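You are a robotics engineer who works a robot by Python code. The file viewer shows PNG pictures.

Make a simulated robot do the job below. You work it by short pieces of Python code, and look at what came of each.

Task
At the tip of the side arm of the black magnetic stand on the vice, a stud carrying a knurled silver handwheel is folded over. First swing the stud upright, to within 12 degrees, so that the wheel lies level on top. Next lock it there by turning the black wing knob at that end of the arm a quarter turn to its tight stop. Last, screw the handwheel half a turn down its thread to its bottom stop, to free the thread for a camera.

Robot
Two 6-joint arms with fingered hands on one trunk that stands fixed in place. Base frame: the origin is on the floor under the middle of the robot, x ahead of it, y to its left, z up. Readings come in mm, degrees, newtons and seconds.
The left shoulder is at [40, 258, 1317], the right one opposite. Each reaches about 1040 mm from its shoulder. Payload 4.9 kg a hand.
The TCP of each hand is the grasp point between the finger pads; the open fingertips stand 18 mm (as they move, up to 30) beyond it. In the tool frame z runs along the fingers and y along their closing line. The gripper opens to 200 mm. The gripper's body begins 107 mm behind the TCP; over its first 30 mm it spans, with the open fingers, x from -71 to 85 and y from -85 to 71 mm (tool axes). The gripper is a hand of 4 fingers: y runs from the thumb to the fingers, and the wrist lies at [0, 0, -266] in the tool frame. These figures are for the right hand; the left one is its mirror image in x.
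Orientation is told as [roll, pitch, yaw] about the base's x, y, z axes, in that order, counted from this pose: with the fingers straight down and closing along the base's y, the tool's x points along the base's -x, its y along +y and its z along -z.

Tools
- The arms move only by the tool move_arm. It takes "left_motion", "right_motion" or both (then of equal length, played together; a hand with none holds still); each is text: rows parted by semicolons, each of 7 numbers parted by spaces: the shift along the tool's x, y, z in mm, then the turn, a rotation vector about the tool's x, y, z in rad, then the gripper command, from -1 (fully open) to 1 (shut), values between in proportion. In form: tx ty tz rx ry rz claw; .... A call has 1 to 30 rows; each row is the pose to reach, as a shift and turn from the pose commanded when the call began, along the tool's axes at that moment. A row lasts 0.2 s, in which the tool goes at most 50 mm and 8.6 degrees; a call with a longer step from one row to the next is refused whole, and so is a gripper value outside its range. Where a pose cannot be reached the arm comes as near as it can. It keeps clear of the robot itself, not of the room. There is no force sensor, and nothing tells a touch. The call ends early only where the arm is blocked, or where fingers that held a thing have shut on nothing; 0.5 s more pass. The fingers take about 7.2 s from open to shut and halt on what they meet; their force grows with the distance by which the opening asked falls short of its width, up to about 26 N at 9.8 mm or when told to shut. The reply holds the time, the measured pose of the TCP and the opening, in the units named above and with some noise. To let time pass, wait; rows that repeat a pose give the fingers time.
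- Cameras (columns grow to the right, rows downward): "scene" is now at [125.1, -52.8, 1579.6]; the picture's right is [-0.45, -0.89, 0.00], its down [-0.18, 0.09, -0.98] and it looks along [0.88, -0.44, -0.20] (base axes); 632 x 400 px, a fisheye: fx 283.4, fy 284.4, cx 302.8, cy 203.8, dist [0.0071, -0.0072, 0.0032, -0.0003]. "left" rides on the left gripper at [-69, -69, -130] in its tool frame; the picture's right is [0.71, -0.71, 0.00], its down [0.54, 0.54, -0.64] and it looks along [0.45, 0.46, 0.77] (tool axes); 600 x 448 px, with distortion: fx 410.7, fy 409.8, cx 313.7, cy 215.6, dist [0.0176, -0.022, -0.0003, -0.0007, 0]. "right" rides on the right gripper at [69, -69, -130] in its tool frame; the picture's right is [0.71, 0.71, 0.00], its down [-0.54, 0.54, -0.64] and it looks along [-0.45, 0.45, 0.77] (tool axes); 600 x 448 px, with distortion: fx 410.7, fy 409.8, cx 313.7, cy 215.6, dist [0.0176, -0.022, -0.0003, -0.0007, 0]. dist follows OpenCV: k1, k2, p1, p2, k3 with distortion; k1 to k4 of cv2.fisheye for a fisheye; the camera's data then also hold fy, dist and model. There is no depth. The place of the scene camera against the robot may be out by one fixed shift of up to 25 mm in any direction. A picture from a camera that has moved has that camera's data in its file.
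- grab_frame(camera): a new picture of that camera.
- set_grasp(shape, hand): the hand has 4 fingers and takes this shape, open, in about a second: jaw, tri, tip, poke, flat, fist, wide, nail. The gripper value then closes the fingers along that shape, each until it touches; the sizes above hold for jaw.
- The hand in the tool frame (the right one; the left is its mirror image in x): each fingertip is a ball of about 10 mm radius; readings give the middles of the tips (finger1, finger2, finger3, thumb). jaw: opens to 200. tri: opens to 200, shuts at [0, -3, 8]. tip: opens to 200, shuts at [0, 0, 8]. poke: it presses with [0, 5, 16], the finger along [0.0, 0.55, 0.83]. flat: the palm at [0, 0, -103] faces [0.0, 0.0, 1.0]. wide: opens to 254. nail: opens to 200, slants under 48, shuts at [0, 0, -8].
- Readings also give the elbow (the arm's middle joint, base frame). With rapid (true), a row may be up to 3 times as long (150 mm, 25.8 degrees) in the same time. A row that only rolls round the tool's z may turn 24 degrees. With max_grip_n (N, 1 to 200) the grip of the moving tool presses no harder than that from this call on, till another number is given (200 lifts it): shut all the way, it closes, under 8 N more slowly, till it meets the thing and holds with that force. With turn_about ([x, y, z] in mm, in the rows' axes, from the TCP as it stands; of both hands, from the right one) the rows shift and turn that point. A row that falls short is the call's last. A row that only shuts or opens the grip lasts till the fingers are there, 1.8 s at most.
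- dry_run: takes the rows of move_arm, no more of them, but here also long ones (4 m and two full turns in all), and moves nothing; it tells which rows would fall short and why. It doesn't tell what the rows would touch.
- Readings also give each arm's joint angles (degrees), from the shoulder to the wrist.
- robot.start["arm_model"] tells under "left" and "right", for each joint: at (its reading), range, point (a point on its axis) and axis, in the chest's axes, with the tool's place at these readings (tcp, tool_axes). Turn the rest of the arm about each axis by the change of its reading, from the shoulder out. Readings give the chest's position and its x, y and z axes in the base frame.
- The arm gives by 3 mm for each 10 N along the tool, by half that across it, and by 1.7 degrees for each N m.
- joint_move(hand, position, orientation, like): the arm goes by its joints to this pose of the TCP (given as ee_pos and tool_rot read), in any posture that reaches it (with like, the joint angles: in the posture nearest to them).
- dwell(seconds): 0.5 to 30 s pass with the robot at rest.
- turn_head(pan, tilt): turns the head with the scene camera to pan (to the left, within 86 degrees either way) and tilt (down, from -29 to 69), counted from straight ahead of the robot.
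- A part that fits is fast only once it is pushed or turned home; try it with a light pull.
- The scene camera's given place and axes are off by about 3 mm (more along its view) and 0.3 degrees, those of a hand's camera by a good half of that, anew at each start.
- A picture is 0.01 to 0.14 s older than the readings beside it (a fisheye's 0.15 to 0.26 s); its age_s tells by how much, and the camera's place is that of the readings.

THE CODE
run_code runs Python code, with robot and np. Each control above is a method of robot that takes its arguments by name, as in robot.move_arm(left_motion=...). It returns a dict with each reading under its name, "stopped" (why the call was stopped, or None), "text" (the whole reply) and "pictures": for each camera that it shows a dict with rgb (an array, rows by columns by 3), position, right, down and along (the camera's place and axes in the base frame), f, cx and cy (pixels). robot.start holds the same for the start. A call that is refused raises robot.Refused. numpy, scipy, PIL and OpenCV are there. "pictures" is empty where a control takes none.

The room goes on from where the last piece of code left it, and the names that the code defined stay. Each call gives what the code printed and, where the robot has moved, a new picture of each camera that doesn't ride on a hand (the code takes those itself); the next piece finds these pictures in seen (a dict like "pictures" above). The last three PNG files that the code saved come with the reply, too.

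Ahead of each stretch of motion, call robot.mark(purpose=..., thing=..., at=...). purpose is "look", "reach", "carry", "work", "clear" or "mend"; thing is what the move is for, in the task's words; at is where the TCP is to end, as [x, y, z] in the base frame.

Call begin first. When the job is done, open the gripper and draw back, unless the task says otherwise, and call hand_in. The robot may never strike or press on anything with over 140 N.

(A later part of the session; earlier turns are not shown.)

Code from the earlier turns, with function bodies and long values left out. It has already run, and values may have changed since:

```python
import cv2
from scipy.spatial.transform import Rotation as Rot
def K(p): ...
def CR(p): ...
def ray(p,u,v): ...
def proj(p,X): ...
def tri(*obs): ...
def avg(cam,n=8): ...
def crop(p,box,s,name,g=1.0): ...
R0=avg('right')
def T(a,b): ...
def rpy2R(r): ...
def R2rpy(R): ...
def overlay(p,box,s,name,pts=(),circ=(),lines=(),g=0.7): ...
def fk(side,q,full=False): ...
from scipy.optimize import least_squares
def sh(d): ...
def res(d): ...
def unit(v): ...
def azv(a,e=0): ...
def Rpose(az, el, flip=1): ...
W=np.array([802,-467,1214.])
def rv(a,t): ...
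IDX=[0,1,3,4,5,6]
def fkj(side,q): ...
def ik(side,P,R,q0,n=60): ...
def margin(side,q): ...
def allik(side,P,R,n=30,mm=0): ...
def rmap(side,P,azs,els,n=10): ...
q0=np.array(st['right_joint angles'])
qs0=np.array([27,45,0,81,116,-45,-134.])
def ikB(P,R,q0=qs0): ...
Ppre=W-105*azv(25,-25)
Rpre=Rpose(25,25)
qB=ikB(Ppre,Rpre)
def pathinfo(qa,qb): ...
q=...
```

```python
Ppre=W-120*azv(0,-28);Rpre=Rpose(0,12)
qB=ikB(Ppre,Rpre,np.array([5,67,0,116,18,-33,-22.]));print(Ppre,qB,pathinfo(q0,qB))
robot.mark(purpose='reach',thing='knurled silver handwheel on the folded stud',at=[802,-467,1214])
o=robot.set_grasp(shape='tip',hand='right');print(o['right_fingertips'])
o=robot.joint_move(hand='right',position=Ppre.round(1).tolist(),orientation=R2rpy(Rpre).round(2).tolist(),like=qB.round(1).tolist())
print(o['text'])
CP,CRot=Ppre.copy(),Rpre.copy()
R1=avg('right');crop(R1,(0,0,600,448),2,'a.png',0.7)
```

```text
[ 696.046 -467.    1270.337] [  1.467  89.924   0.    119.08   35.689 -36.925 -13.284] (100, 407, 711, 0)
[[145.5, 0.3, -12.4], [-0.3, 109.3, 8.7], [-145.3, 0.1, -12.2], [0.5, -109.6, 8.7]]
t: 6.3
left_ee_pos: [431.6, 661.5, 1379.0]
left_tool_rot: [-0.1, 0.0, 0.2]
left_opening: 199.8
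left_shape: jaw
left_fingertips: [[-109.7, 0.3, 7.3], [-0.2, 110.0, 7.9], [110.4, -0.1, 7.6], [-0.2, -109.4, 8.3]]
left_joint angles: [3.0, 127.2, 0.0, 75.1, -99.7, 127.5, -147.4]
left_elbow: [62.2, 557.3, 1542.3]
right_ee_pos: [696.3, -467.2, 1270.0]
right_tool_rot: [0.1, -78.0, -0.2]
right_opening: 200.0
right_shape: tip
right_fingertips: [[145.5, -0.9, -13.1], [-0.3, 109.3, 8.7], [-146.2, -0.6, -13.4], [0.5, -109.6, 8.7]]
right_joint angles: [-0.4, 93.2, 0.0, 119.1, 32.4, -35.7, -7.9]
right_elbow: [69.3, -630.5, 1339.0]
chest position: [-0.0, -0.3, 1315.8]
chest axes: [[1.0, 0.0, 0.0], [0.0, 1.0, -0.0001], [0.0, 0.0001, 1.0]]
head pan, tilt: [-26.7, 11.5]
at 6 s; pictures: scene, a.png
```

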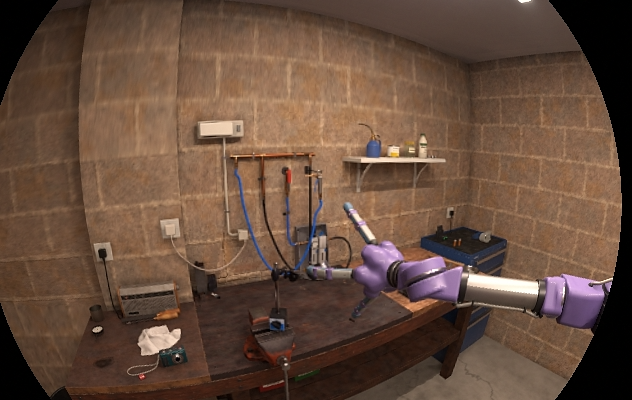

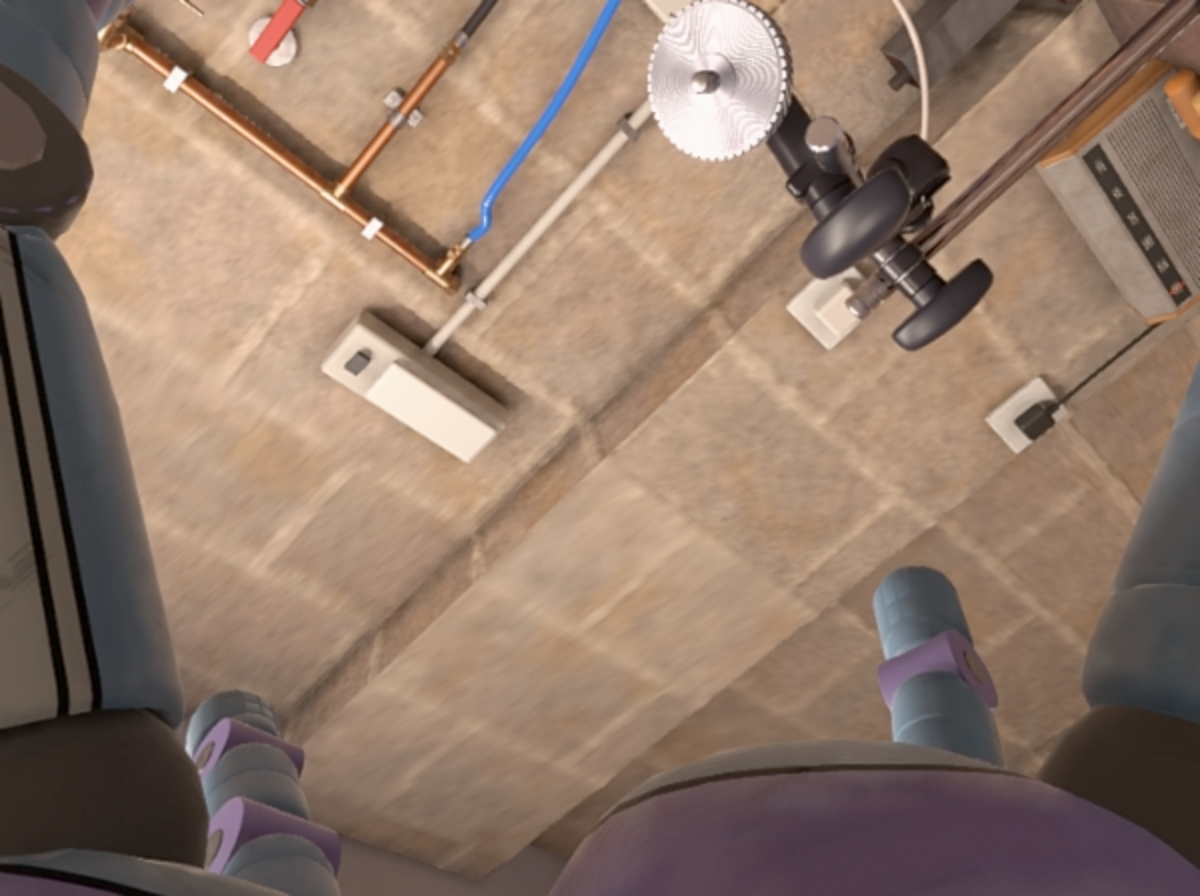

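```python
crop(R1,(310,0,510,185),6,'a.png',0.6)
crop(R0,(290,295,430,380),9,'b.png',0.6)
print(R1['position'])
```

```text
[ 554.9 -534.3 1230.8]
at 6 s; pictures: a.png, b.png
```

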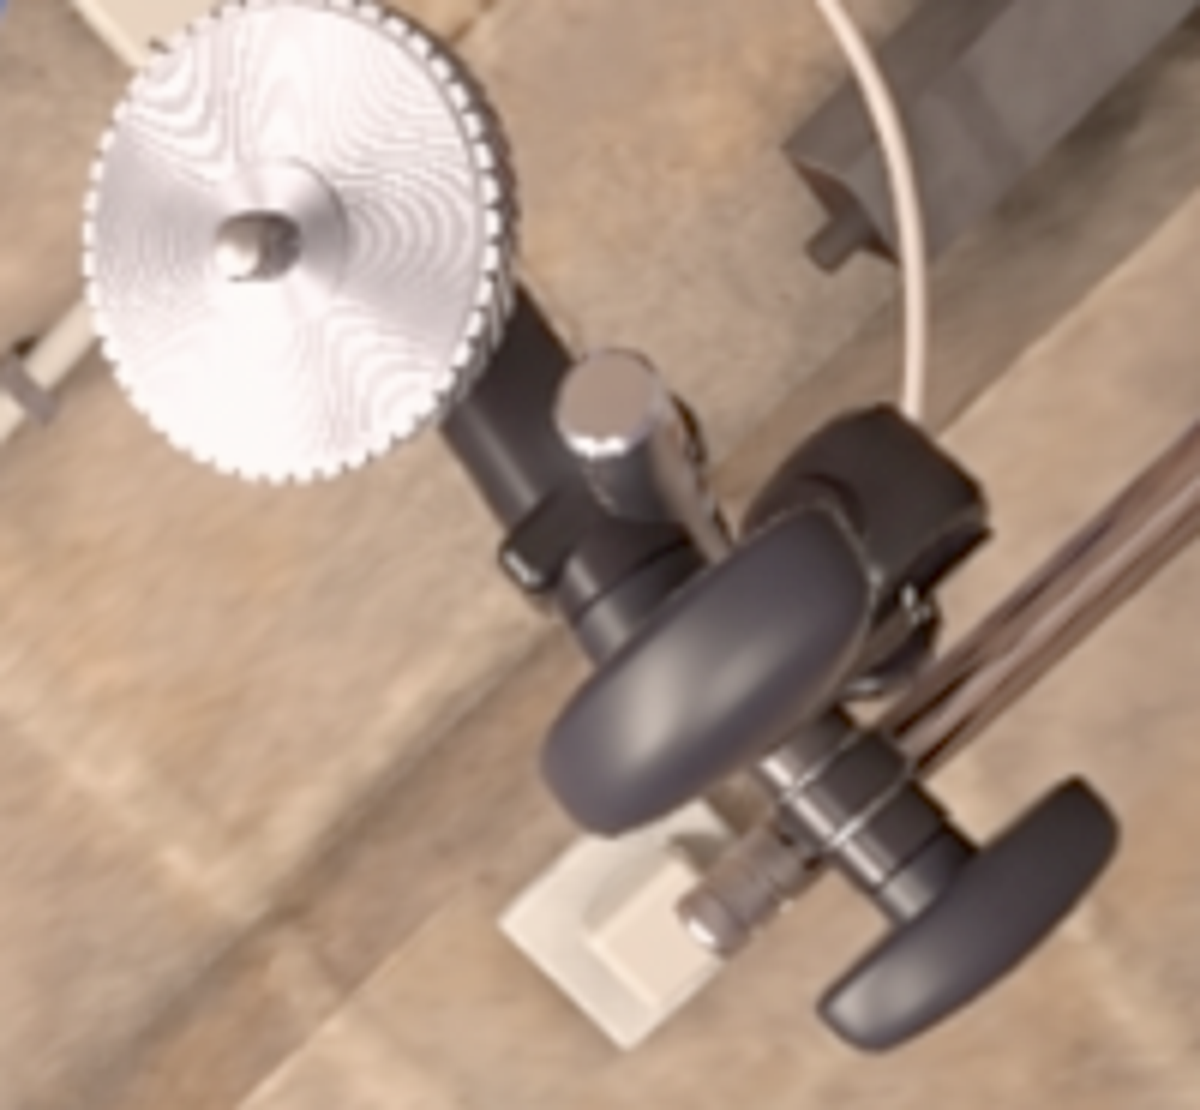

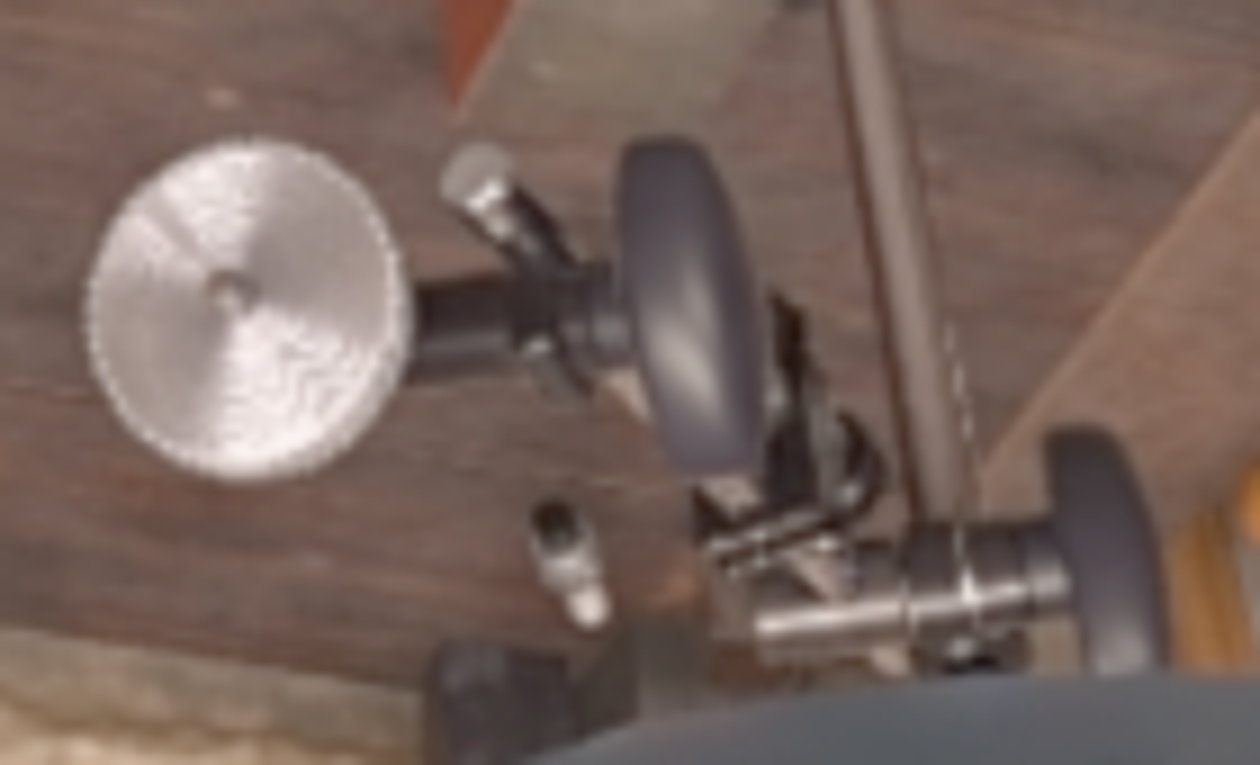

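```python
def Z(pts,org,s): return np.array(pts,float)/s+np.array(org)-.5
def fitcirc(views,c0,az,el,r0=22,fixr=False):
    rays=[ray(p,u,v) for p,pts in views for u,v in pts]
    def res(x):
        c=x[:3];n=azv(x[3],x[4]);r=r0 if fixr else x[5];e1=unit(np.cross(n,[.3,.8,.1]));e2=np.cross(n,e1)
        t=np.linspace(0,2*np.pi,1441);C=c+r*(np.outer(np.cos(t),e1)+np.outer(np.sin(t),e2));out=[]
        for o,d in rays:
            v=C-o;v=v-np.outer(v@d,d);k=np.argmin((v**2).sum(1));tg=unit(np.cross(np.cross(n,C[k]-c),d));out.append(v[k]@tg)
        return np.array(out)
    s=least_squares(res,np.r_[c0,az,el,r0],diff_step=1e-4);return s.x,np.sqrt((s.fun**2).mean())
w1=Z([(84,240),(100,165),(135,90),(185,30),(280,483),(200,463),(135,412),(97,330),(370,460),(440,400),(485,310),(500,220),(480,120),(430,40)],(310,0),6)
w0=Z([(85,310),(110,220),(170,160),(250,138),(330,160),(385,220),(402,300),(383,383),(328,445),(240,475),(160,450),(105,390)],(290,295),9)
print(fitcirc([(R1,w1),(R0,w0)],W,207,25))
def T2(a,b):
    a=Z(a,(310,0),6);b=Z(b,(290,295),9);return tri((R1,*a),(R0,*b))
for nm,a,b in(('studtip',(243,247),(224,287)),('rodend',(608,400),(477,176)),('wing',(710,672),(690,310)),('wingtop',(572,800),(718,460)),('wingbot',(848,538),(660,148)),('sleeve',(540,440),(470,325)),('neck',(640,600),(600,315)),('postwing',(975,920),(1115,570)),('postwingbot',(1100,800),(1080,440)),('postclamp',(850,790),(945,585))): print(nm,T2(a,b))
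```

```text
(array([ 805.214, -465.235, 1213.682,  219.006,   23.51 ,   22.633]), np.float64(0.8190311692297667))
studtip (array([ 797.51 , -469.853, 1217.285]), [1.0, 1.0])
rodend (array([ 783.336, -438.49 , 1203.503]), [0.8, 0.8])
wing (array([ 793.605, -405.013, 1211.812]), [1.1, 1.1])
wingtop (array([ 800.424, -401.073, 1230.298]), [0.6, 0.6])
wingbot (array([ 780.595, -412.285, 1195.661]), [1.1, 1.1])
sleeve (array([ 809.813, -430.555, 1207.932]), [1.7, 1.7])
neck (array([ 796.896, -415.952, 1212.126]), [2.0, 2.0])
postwing (array([ 852.943, -314.931, 1202.707]), [0.9, 0.9])
postwingbot (array([ 852.377, -316.631, 1180.815]), [0.9, 0.9])
postclamp (array([ 863.197, -338.295, 1202.846]), [1.1, 1.1])
at 6 s; pictures: none, as the robot has not moved
```

```python
def Rgrasp(n,h,lean):
    h=unit(h-(h@n)*n);z=-np.cos(np.radians(lean))*n+np.sin(np.radians(lean))*h;y=np.cross(n,h)
    return np.array([np.cross(y,z),y,z]).T
n=azv(217,22);h=azv(-55,-6);Wc=np.array([805.2,-465.2,1213.7])-2*n;WG=np.array([793.6,-405,1211.8])
Rg=Rgrasp(n,h,32);print(Rg.T)
Pp=Wc-(8+55)*Rg[:,2]
qn=np.array(o['right_joint angles'])
qp=ikB(Pp,Rg,np.array([20,50,0,105,40,-55,60.]));print(Pp,qp,pathinfo(qn,qp))
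q=qp
for a in range(0,71,10):
    Q=rv(h,np.radians(-a));P=WG+Q@(Wc-8*Rg[:,2]-WG);q=ikB(P,Q@Rg,q);print(a,Q@n,P,q)
obst=np.array([Wc,WG,[853,-315,1203],[783,-438,1203],[800,-401,1230],[780,-412,1195],[829,-340,1053]])
for s in np.linspace(0,1,11):
    P,R,pts,_=fkj('right',qn+s*(qp-qn));tp=P+np.array(o['right_fingertips'])@R.T
    print(P.round(0),np.linalg.norm(tp[:,None]-obst,axis=2).min(1).round(0))
```

```text
[[-0.087  0.99  -0.112]
 [ 0.364  0.136  0.922]
 [ 0.928  0.039 -0.372]]
[ 748.247 -466.568 1236.367] [ 26.245  49.47    0.    107.086  62.539 -70.146  25.165] (60, 147, 748, 0)
0 [-0.74  -0.558  0.375] [ 799.261 -464.399 1215.924] [ 32.594  37.982   0.     97.794  57.307 -71.173  16.09 ]
10 [-0.666 -0.526  0.529] [ 801.28  -463.619 1220.863] [ 39.972  33.745   0.     94.418  59.373 -87.767  14.631]
20 [-0.572 -0.477  0.667] [ 803.953 -462.325 1225.364] [  47.39    28.691    0.      89.583   59.191 -102.93    13.352]
30 [-0.46  -0.414  0.785] [ 807.199 -460.556 1229.291] [  54.461   23.528    0.      83.349   56.953 -115.633   11.814]
40 [-0.335 -0.339  0.879] [ 810.919 -458.366 1232.523] [  61.09    18.684    0.      75.718   52.704 -125.181    9.595]
50 [-0.199 -0.252  0.947] [ 814.999 -455.822 1234.963] [  67.411   14.36     0.      66.564   46.42  -131.154    6.377]
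60 [-0.057 -0.158  0.986] [ 819.317 -453.001 1236.537] [  73.792   10.618    0.      55.448   38.152 -133.346    2.099]
70 [ 0.086 -0.059  0.995] [ 823.741 -449.988 1237.196] [  81.152    7.441    0.      40.896   27.904 -131.347   -3.022]
[ 696. -468. 1269.] [152. 110. 215. 162.]
[ 700. -487. 1274.] [144. 103. 230. 176.]
[ 703. -504. 1275.] [135. 104. 238. 185.]
[ 706. -516. 1274.] [125. 110. 244. 189.]
[ 709. -524. 1270.] [112. 117. 247. 189.]
[ 714. -527. 1264.] [100. 124. 245. 184.]
[ 719. -525. 1257.] [ 89. 128. 240. 175.]
[ 725. -518. 1251.] [ 81. 129. 229. 162.]
[ 733. -506. 1244.] [ 81. 127. 213. 146.]
[ 740. -489. 1239.] [ 91. 122. 191. 125.]
[ 748. -467. 1236.] [109. 116. 165. 106.]
at 6 s; pictures: none, as the robot has not moved
```

```python
o=robot.joint_move(hand='right',position=Pp.round(1).tolist(),orientation=R2rpy(Rg).round(2).tolist(),like=qp.round(1).tolist())
def show(o): print(o['stopped'],{k[6:]:v for k,v in o.items() if k.startswith('right_')})
show(o)
CP,CRot=Pp.copy(),Rg.copy()
R2=avg('right');crop(R2,(0,0,600,448),2,'a.png',0.7)
```

```text
None {'ee_pos': [748.9, -468.5, 1236.3], 'tool_rot': [68.0, -6.3, -85.2], 'opening': 200.0, 'shape': 'tip', 'fingertips': [[145.5, -0.9, -13.1], [-0.3, 109.3, 8.7], [-146.2, -0.6, -13.4], [0.5, -109.6, 8.7]], 'joint angles': [26.1, 49.6, 0.0, 107.1, 62.5, -70.0, 25.4], 'elbow': [172.5, -542.3, 1112.3]}
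at 11 s; pictures: scene, a.png
```

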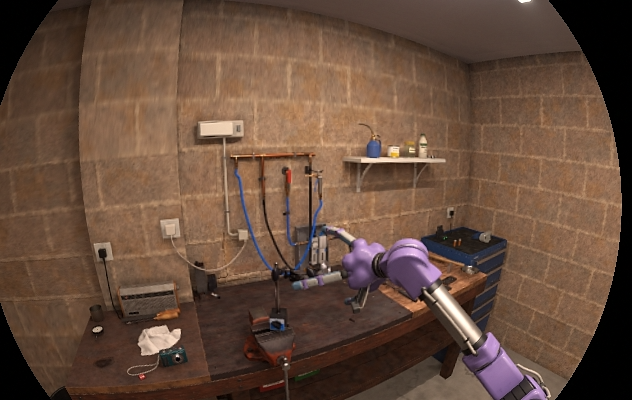

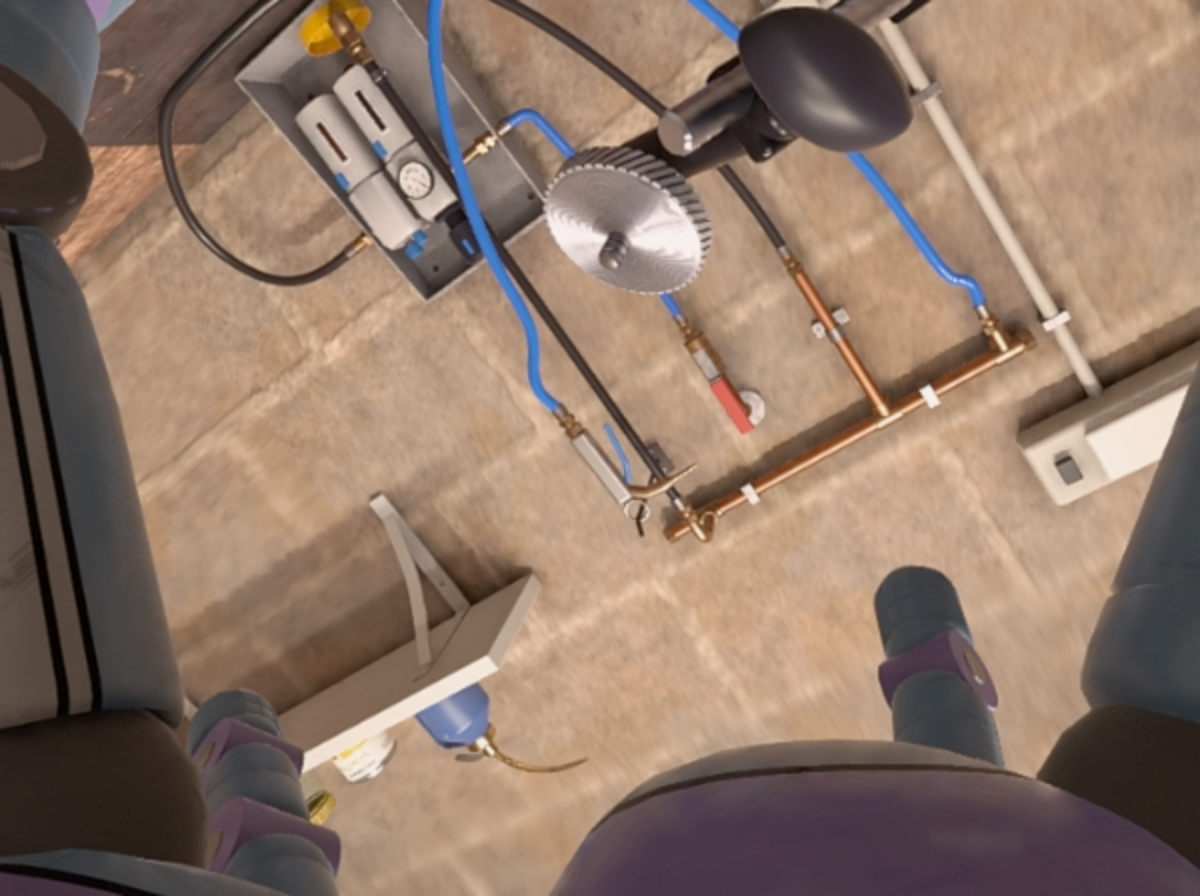

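```python
overlay(R2,(260,0,470,160),6,'a.png',pts=[[797.5,-469.9,1217.3],[783.3,-438.5,1203.5],WG],g=0.5)
print(R2['position'],CP+CRot@[69,-69,-130], Rot.from_matrix(rpy2R(o['right_tool_rot'])@CRot.T).as_rotvec(degrees=True))
print(R1['position'],Ppre+Rpre@[69,-69,-130])
for i in range(3):print(robot.grab_frame(camera='right')['pictures']['right']['position'])
```

```text
[ 595.7 -412.5 1213.2] [ 596.585 -412.795 1213.366] [ 0.132  0.046 -0.226]
[ 554.9 -534.3 1230.8] [ 554.541 -536.    1229.873]
[ 595.7 -412.5 1213.2]
[ 595.7 -412.5 1213.2]
[ 595.7 -412.5 1213.2]
at 11 s; pictures: a.png
```

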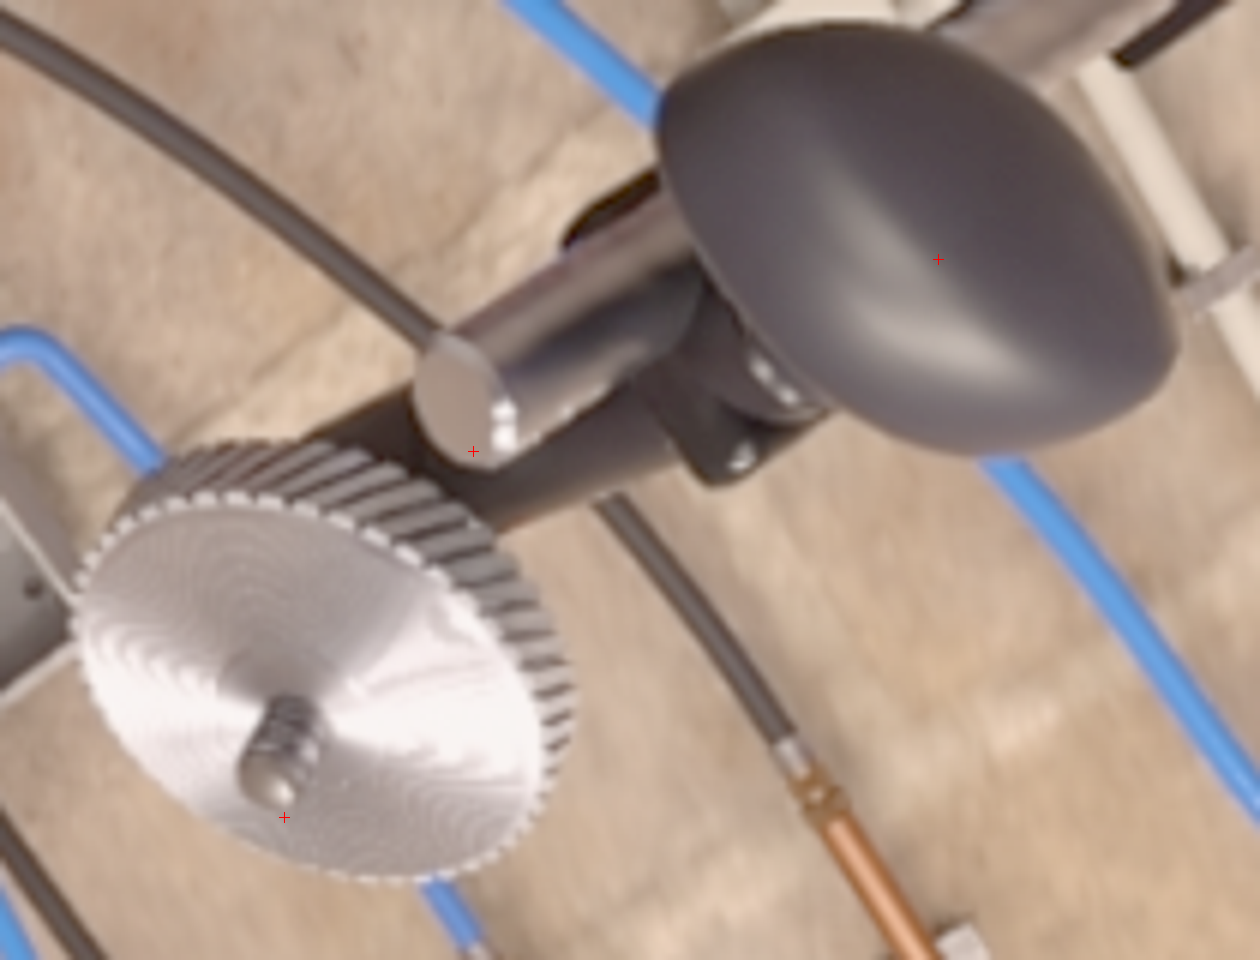

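```python
def sift(pa,pb):
    s=cv2.SIFT_create(4000,contrastThreshold=0.015)
    g=lambda p:cv2.cvtColor(p['rgb'],cv2.COLOR_RGB2GRAY)
    ka,da=s.detectAndCompute(g(pa),None);kb,db=s.detectAndCompute(g(pb),None);out=[]
    for m,n_ in cv2.BFMatcher().knnMatch(da,db,k=2):
        if m.distance<.75*n_.distance:
            a=np.array(ka[m.queryIdx].pt)-.25;b=np.array(kb[m.trainIdx].pt)-.25
            if np.linalg.norm(a-b)<3:continue
            X,_=tri((pa,*a),(pb,*b))
            if (X-pa['position'])@pa['along']>100 and np.linalg.norm(proj(pa,X)[0]-a)<5 and np.linalg.norm(proj(pb,X)[0]-b)<5: out.append((a,b,X))
    return out
m12=sift(R1,R2);m01=sift(R0,R1);m02=sift(R0,R2);print(len(m12),len(m01),len(m02))
print(np.array([x[2] for x in m12])[::5].round(0));print([x[2] for x in m01+m02])
z0=lambda a:Z(a,(290,295),9);z1=lambda a:Z(a,(310,0),6);z2=lambda a:Z(a,(260,0),6)
tracks=[{0:z0((224,287)),1:z1((243,247)),2:z2((266,782))},{0:z0((477,176)),1:z1((608,400)),2:z2((457,405))},{0:z0((243,307)),1:z1((290,238)),2:z2((303,692))}]
tracks+=[{1:a,2:b} for a,b,X in m12[::max(1,len(m12)//40)]]
def corr(p,m,e=np.zeros(6)):
    q=dict(p);C=CR(p);q['position']=p['position']+C@m[:3]+e[:3];C=Rot.from_rotvec(e[3:],degrees=True).as_matrix()@C@Rot.from_rotvec(m[3:],degrees=True).as_matrix()
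    q['right'],q['down'],q['along']=C.T;return q
def bundle(views,tracks):
    X0=np.array([tri(*[(views[k],*uv) for k,uv in t.items()])[0] for t in tracks]);nv=len(views)
    ids=[[i for i,t in enumerate(tracks) if k in t] for k in range(nv)];uv=[np.array([tracks[i][k] for i in ids[k]]) for k in range(nv)]
    def res(x):
        m=x[:6];E=x[6:6+6*nv].reshape(nv,6);X=x[6+6*nv:].reshape(-1,3)
        return np.concatenate([m/[1.5,1.5,2,.2,.2,.2],(E/[.5,.5,.5,.1,.1,.1]).ravel()]+[((proj(corr(views[k],m,E[k]),X[ids[k]])-uv[k])/.5).ravel() for k in range(nv)])
    s=least_squares(res,np.r_[np.zeros(6+6*nv),X0.ravel()],loss='soft_l1',f_scale=2,x_scale='jac',max_nfev=40)
    m=s.x[:6];E=s.x[6:6+6*nv].reshape(nv,6);print('mount',m,'cost',s.cost);print(E)
    return m,[corr(views[k],m,E[k]) for k in range(nv)],s.x[6+6*nv:].reshape(-1,3)
M,V,X=bundle([R0,R1,R2],tracks);print(X[:3])
w2=z2([(72,620),(90,560),(140,510),(230,492),(320,508),(410,550),(490,625),(545,720),(540,795),(480,865),(380,882),(280,860),(180,805),(105,720)])
print(fitcirc([(V[1],w1),(V[0],w0),(V[2],w2)],W,217,22))
```

```text
245 2 9
[[1431. -644. 1656.]
 [1431. -626. 1577.]
 [1438. -587. 1616.]
 [1436. -590. 1593.]
 [1436. -565. 1608.]
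 [1432. -507. 1692.]
 [1433. -490. 1706.]
 [1431. -473. 1718.]
 [1435. -446. 1752.]
 [1425. -552. 1551.]
 [1436. -481. 1645.]
 [1430. -444. 1690.]
 [1436. -495. 1596.]
 [1445. -585. 1437.]
 [1439. -594. 1405.]
 [1448. -563. 1436.]
 [1442. -448. 1603.]
 [1424. -497. 1514.]
 [1437. -517. 1478.]
 [1447. -532. 1453.]
 [1370. -363. 1658.]
 [1432. -475. 1500.]
 [1418. -452. 1510.]
 [1452. -549. 1350.]
 [1439. -506. 1390.]
 [1438. -390. 1501.]
 [1435. -321. 1579.]
 [1454. -433. 1425.]
 [1446. -327. 1558.]
 [1434. -299. 1577.]
 [1427. -349. 1498.]
 [1426. -370. 1462.]
 [1447. -282. 1545.]
 [1457. -416. 1362.]
 [1463. -445. 1319.]
 [1445. -291. 1477.]
 [1449. -255. 1503.]
 [1460. -361. 1365.]
 [1456. -285. 1423.]
 [1472. -348. 1330.]
 [1458. -261. 1399.]
 [1453. -288. 1349.]
 [1459. -198. 1418.]
 [1460. -275. 1320.]
 [1462. -230. 1330.]
 [1464. -220. 1322.]
 [1462. -170. 1366.]
 [1464. -174. 1344.]
 [1471. -133. 1344.]]
[array([ 791.257, -449.44 , 1230.948]), array([ 792.52 , -403.563, 1210.5  ]), array([1430.538, -819.774,  972.447]), array([1430.538, -819.774,  972.447]), array([1508.468, -511.346, 1031.093]), array([1509.129, -500.345, 1037.103]), array([1506.117, -488.582, 1053.124]), array([1505.704, -489.049, 1035.36 ]), array([1506.825, -480.446, 1047.387]), array([ 790.172, -515.811, 1295.446]), array([ 809.419, -459.928, 1212.981])]
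mount [ 1.742 -1.588 -0.954 -0.116  0.085  0.022] cost 12.404205099731556
[[-0.027  0.007 -0.061 -0.002  0.026  0.003]
 [ 0.056 -0.141 -0.1    0.169  0.031 -0.006]
 [-0.029  0.134  0.162 -0.205 -0.04  -0.001]]
[[ 800.137 -467.557 1214.644]
 [ 786.674 -435.548 1200.443]
 [ 808.672 -462.537 1210.415]]
(array([ 807.552, -462.828, 1211.275,  214.028,   21.769,   22.345]), np.float64(0.38165506684525324))
at 11 s; pictures: none, as the robot has not moved
```

```python
def fitcyl(groups,c0,az,el,r0):
    def res(x):
        d=azv(x[2],x[3]);d0=azv(az,el);e1=unit(np.cross(d0,[0,0,1]));e2=np.cross(d0,e1);c=c0+x[0]*e1+x[1]*e2;out=[]
        for gi,g in enumerate(groups):
            for p,pts in g:
                for u,v in pts:
                    o_,r_=ray(p,u,v);out.append(abs((c-o_)@unit(np.cross(d,r_)))-x[4+gi])
        res.c=c;return np.array(out)
    s=least_squares(res,np.r_[0,0,az,el,[r0]*len(groups)]);res(s.x);print(res.c,s.x[2:],s.fun.round(1));return res.c,azv(*s.x[2:4])
sl=[(V[2],z2([(320,435),(410,385),(505,533),(600,495),(680,462)])),(V[1],z1([(445,432),(505,530),(518,285),(570,355)])),(V[0],z0([(420,290),(510,275),(420,385),(510,372)]))]
nk=[(V[1],z1([(565,615),(595,660),(695,545),(712,562)])),(V[0],z0([(590,265),(600,368)]))]
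hc,hd=fitcyl([sl,nk],np.array([812,-430,1205.]),-56,-7,8)
rod=[(V[2],z2([(445,330),(560,255),(660,195),(510,458),(600,400),(950,30),(1040,80),(1150,20)])),(V[1],z1([(665,375),(565,440),(600,505)])),(V[0],z0([(512,165),(447,200),(500,250)]))]
rc,rd=fitcyl([rod],np.array([787,-435,1200.]),34,0,5)
def T3(a,b,c): return tri((V[0],*z0(a)),(V[1],*z1(b)),(V[2],*z2(c)))
wt=T3((718,460),(572,800),(1165,372));wb=T3((660,148),(848,538),(668,105));wc=T3((690,310),(710,672),(918,238));print(wt,wb,wc)
Wt=np.array([807.8,-462.8,1211.1]);n=azv(214,22)
v=Wt-hc;v-=hd*(v@hd);print(v,np.linalg.norm(v),unit(v),n,n@hd)
print(tri((V[0],*z0((1115,570))),(V[1],*z1((975,920)))),tri((V[0],*z0((945,585))),(V[1],*z1((850,790)))))
```

```text
[ 814.432 -428.373 1205.093] [-49.169 -10.033   7.067   7.159] [ 0.1  0.5  0.4  0.4  0.3 -0.   0.4  0.1  0.5 -0.9 -0.3 -0.4 -0.8  0.
  0.   0.   0.5 -0.4 -0.1]
[ 786.82  -434.733 1200.691] [45.663  0.355  4.812] [ 0.3  0.4  0.1  0.2  0.4 -1.2 -1.  -0.1  0.6  0.3  0.4 -0.2  0.3 -0.4]
(array([ 805.898, -395.085, 1227.64 ]), [2.1, 1.5, 3.0]) (array([ 780.661, -411.043, 1193.745]), [1.3, 0.9, 1.3]) (array([ 795.305, -402.474, 1209.712]), [0.3, 0.6, 0.4])
[-19.724 -19.277   9.55 ] 29.186097277659066 [-0.676 -0.66   0.327] [-0.769 -0.518  0.375] -0.1738574418621211
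(array([ 856.465, -310.37 , 1200.081]), [0.2, 0.2]) (array([ 866.836, -334.068, 1200.18 ]), [0.4, 0.4])
at 11 s; pictures: none, as the robot has not moved
```

```python
def cl(w): return float(np.clip(1-w/100,-1,1))
def rows(poses):
    out=[]
    for P,R,g in poses:
        t=CRot.T@(P-CP);r=Rot.from_matrix(CRot.T@R).as_rotvec()
        out.append('%.2f %.2f %.2f %.5f %.5f %.5f %.4f'%(*t,*r,g))
    return '; '.join(out)
def go(poses,**kw):
    global CP,CRot,o
    o=robot.move_arm(right_motion=rows(poses),**kw)
    CP,CRot=poses[-1][0].copy(),poses[-1][1].copy();show(o)
    print('err',np.array(o['right_ee_pos'])-CP,Rot.from_matrix(rpy2R(o['right_tool_rot'])@CRot.T).as_rotvec(degrees=True));return o
def line(P0,Ra,P1,Rb,g0,g1,N,ease=True):
    w=Rot.from_matrix(Rb@Ra.T).as_rotvec();out=[]
    for k in range(1,N+1):
        u=k/N;s=u*u*(3-2*u) if ease else u
        out.append((P0+s*(P1-P0),Rot.from_rotvec(s*w).as_matrix()@Ra,g0+u*(g1-g0)))
    return out
Wc=Wt-4*n
Rg=Rgrasp(n,azv(-56,0),32);print(Rg.T)
go(line(CP,CRot,Wc-8*Rg[:,2],Rg,cl(62),cl(62),22));
R3=avg('right');overlay(corr(R3,M),(150,50,480,330),4,'a.png',circ=[(Wt,n,22.4),(Wt-7*n,n,22.4)],lines=[[hc-35*hd,hc+25*hd]],g=0.6)
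```

```text
[[-0.067  0.978 -0.199]
 [ 0.311  0.209  0.927]
 [ 0.948  0.    -0.318]]
None {'ee_pos': [803.8, -460.8, 1211.5], 'tool_rot': [70.7, -11.4, -86.0], 'opening': 61.8, 'shape': 'tip', 'fingertips': [[145.5, -0.9, -13.1], [-0.4, 40.1, 8.0], [-146.2, -0.6, -13.4], [-0.4, -41.1, 7.5]], 'joint angles': [30.5, 36.3, 0.0, 99.0, 50.7, -66.6, 12.4], 'elbow': [218.6, -479.1, 1076.6]}
err [ 0.511 -0.071 -0.643] [0.024 0.382 0.01 ]
at 18 s; pictures: scene, a.png
```

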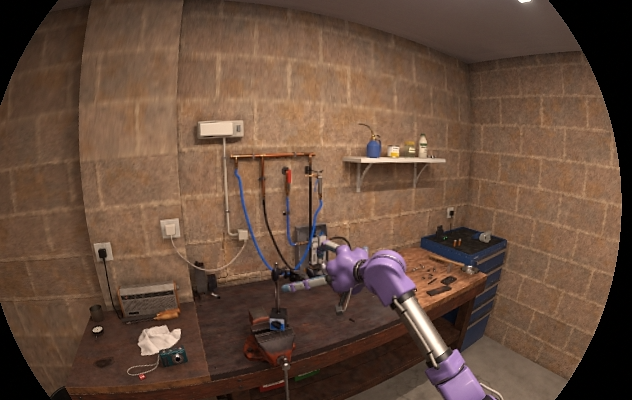

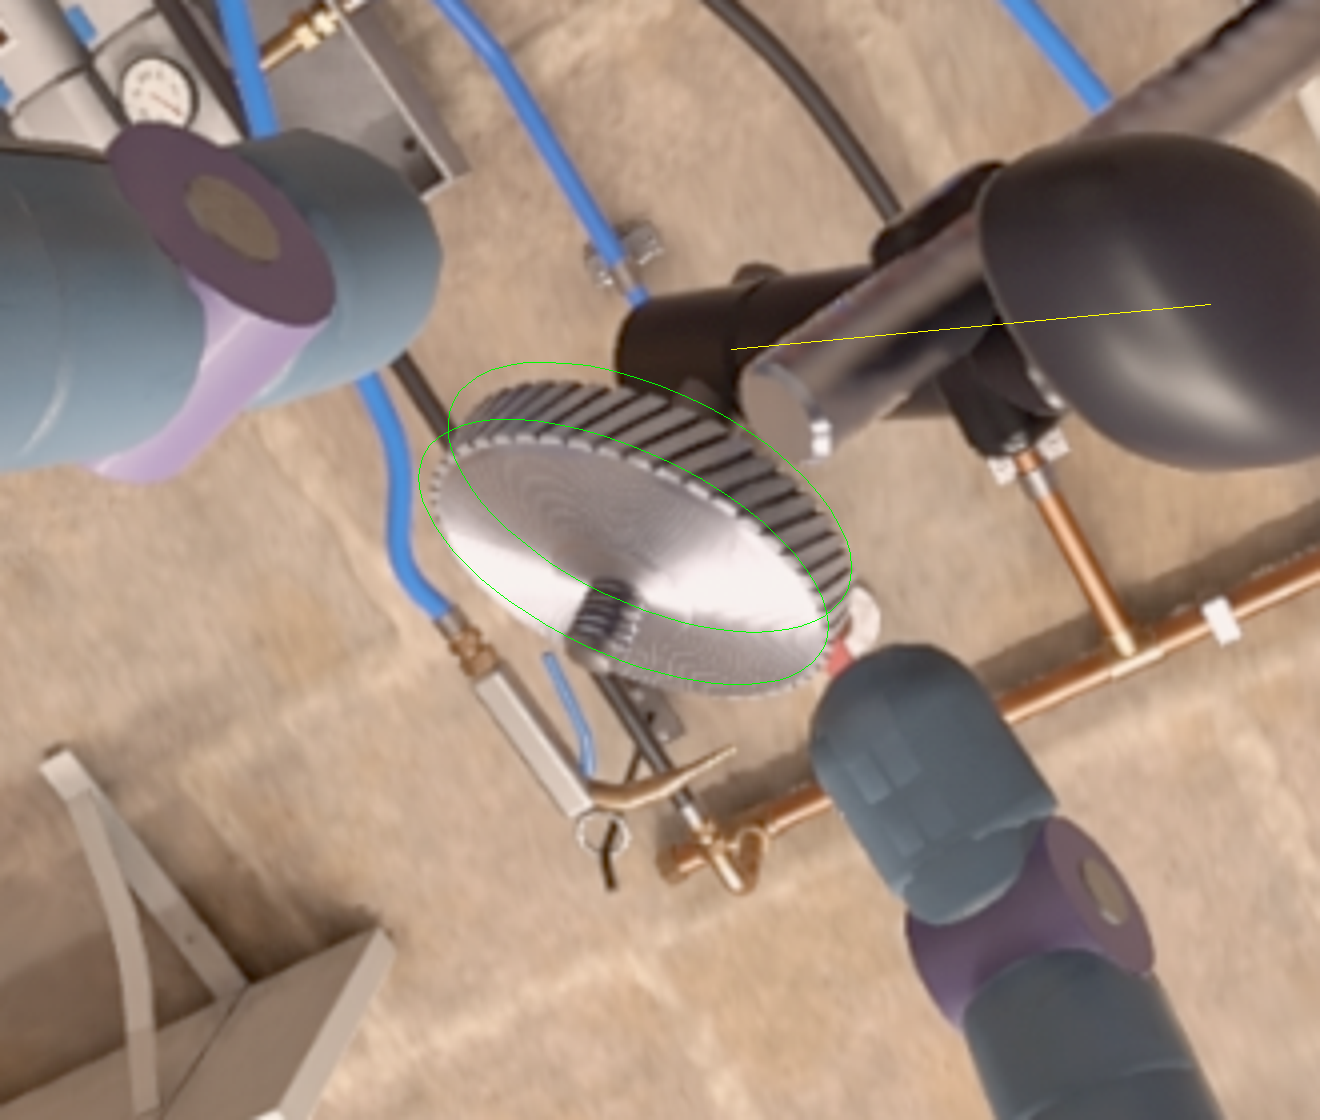

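```python
z3=lambda a:Z(a,(150,50),4)
m23=sift(R2,R3);m13=sift(R1,R3);print(len(m23),len(m13))
tr=[dict(t) for t in tracks]
tr[0][3]=z3((589,655));tr[1][3]=z3((783,411));tr[2][3]=z3((628,568))
tr.insert(3,{1:z1((515,565)),2:z2((728,470)),3:z3((1005,447))})
tr+=[{2:a,3:b} for a,b,X in m23[::max(1,len(m23)//25)]]+[{1:a,3:b} for a,b,X in m13[::max(1,len(m13)//20)]]
M,V,X=bundle([R0,R1,R2,R3],tr);print(X[:4])
w3=z3([(430,500),(445,460),(490,438),(560,437),(640,458),(730,507),(800,575),(828,635),(805,680),(740,696),(660,682),(540,630),(470,570)])
print(fitcirc([(V[1],w1),(V[0],w0),(V[2],w2),(V[3],w3)],W,217,22))
print(fitcirc([(V[3],w3)],Wt,217,22,22.4,True))
tp=CP+np.array(o['right_fingertips'])@CRot.T;print(tp)
overlay(V[3],(150,50,520,330),3.5,'a.png',circ=[(Wt,n,22.4)]+[(t,t-V[3]['position'],10) for t in tp[[1,3]]],pts=[Wt-k*n for k in(-10,0,10,20,30,40)],lines=[[hc-35*hd,hc+25*hd]],g=0.45)
```

```text
639 133
mount [ 1.17   0.147 -0.088  0.105  0.121 -0.042] cost 35.57511998850481
[[-0.007  0.06  -0.023  0.012  0.009  0.016]
 [-0.096 -0.052 -0.018  0.035  0.009 -0.046]
 [ 0.257 -0.223  0.414 -0.65  -0.032  0.085]
 [-0.148  0.215 -0.364  0.22   0.001 -0.044]]
[[ 797.85  -468.001 1215.861]
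 [ 784.812 -436.378 1201.541]
 [ 806.364 -462.973 1211.725]
 [ 800.655 -423.913 1216.784]]
(array([ 805.503, -463.311, 1212.415,  214.336,   21.993,   22.104]), np.float64(0.39001974546676044))
(array([ 812.196, -465.734, 1213.819,  213.449,   21.161,   22.4  ]), np.float64(0.12310440289723074))
[[ 780.856 -318.651 1186.587]
 [ 823.355 -452.717 1246.861]
 [ 800.176 -603.816 1244.866]
 [ 797.663 -469.727 1171.733]]
at 18 s; pictures: a.png
```

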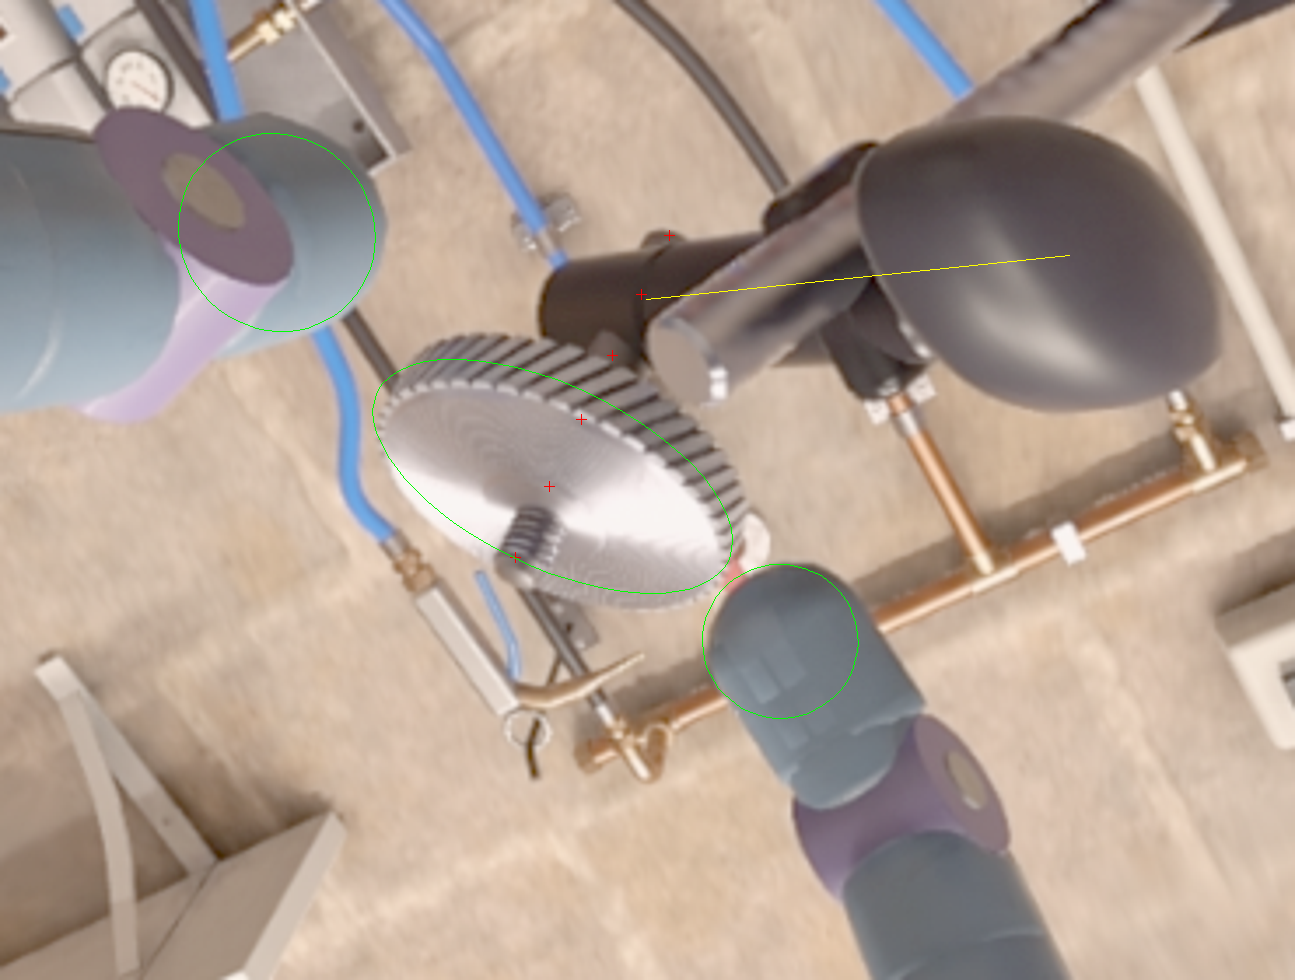

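```python
Wt=np.array([806.3,-463.2,1212.]);Wc=Wt-4.5*n;PV=np.array([830.5,-447,1200.3])
go(line(CP,CRot,Wc-8*Rg[:,2],Rg,cl(60),cl(48),3)+[(Wc-8*Rg[:,2],Rg,1.)],max_grip_n=10);
R4=avg('right');overlay(corr(R4,M),(150,50,520,330),3.5,'a.png',circ=[(Wt,n,22.2)],pts=[PV],g=0.6)
```

```text
None {'ee_pos': [803.3, -460.5, 1211.9], 'tool_rot': [70.7, -11.4, -86.0], 'opening': 41.5, 'shape': 'tip', 'fingertips': [[127.9, -0.2, 1.3], [0.1, 27.7, 5.9], [-128.0, -0.5, 0.7], [-0.2, -27.3, 7.6]], 'joint angles': [30.5, 36.4, 0.0, 99.2, 50.7, -66.8, 12.6], 'elbow': [218.6, -479.1, 1076.6]}
err [ 1.127  0.37  -0.956] [0.024 0.382 0.01 ]
at 21 s; pictures: scene, a.png
```

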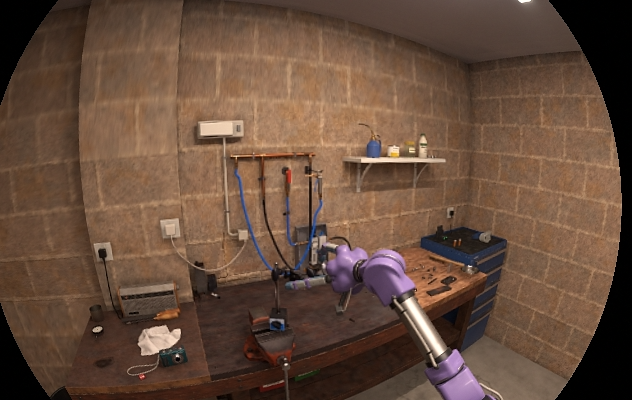

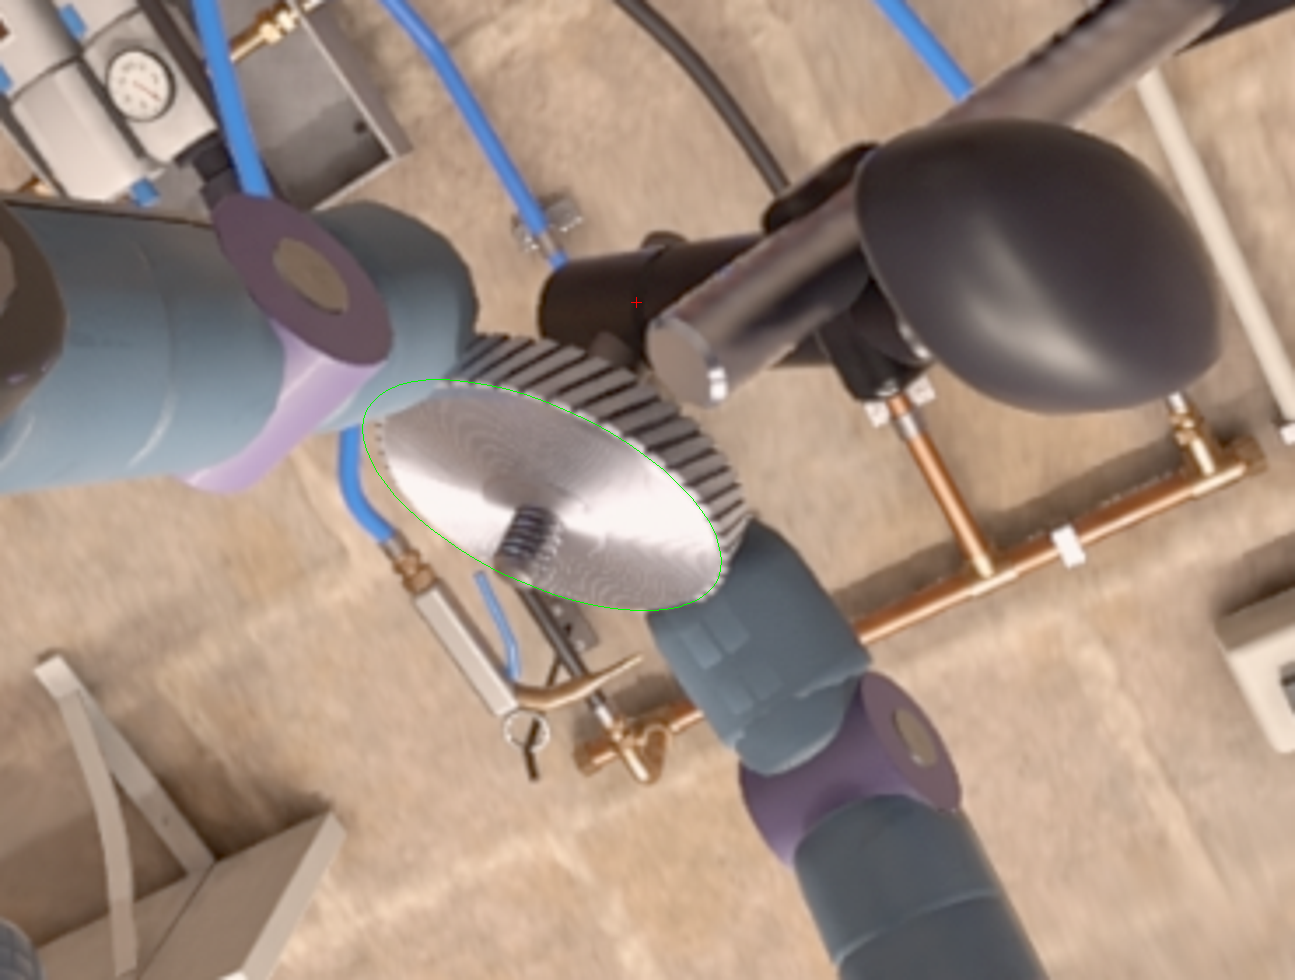

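```python
hd=azv(-50,-8)
def arc(P0,Ra,c,ax,deg,g,N):
    out=[]
    for k in range(1,N+1):
        u=k/N;s=.5*u+.5*u*u*(3-2*u);Q=rv(unit(ax),np.radians(deg*s));out.append((c+Q@(P0-c),Q@Ra,g))
    return out
GP,GR=CP.copy(),CRot.copy()
full=arc(CP,CRot,PV,hd,-69,1.,20)
print(robot.dry_run(right_motion=rows(full))['text']);print(rv(hd,np.radians(-69))@n,full[-1][0],ikB(full[-1][0],full[-1][1],np.array([81,7,0,41,28,-131,-3.])))
robot.mark(purpose='work',thing='stud with the handwheel, swung upright',at=full[-1][0].round(0).tolist())
go(arc(CP,CRot,PV,hd,-42,1.,14));
Q=rv(hd,np.radians(-42))
R5=avg('right');overlay(corr(R5,M),(150,50,520,330),3.5,'a.png',circ=[(PV+Q@(Wt-PV),Q@n,22.2)],pts=[PV,[785.5,-436,1201]],g=0.6)
```

```text
every row is in reach
right fingertips at the last pose, as now bent (base frame): [[751.0, -368.0, 1164.0], [849.0, -426.0, 1229.0], [904.0, -520.0, 1302.0], [810.0, -466.0, 1228.0]]
[-0.003  0.009  1.   ] [ 827.262 -443.684 1233.929] [  71.466    7.905    0.      58.058   28.907 -128.815  -13.925]
None {'ee_pos': [814.6, -453.5, 1230.8], 'tool_rot': [30.9, -30.0, -64.9], 'opening': 40.0, 'shape': 'tip', 'fingertips': [[129.6, 0.2, 1.4], [-0.8, 27.2, 6.8], [-128.5, -0.3, 1.3], [-0.7, -28.6, 7.5]], 'joint angles': [57.2, 18.5, 0.0, 80.5, 48.2, -118.8, -1.2], 'elbow': [354.7, -374.2, 1151.3]}
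err [-1.001 -0.706  0.552] [0.136 0.178 0.041]
at 25 s; pictures: scene, a.png
```

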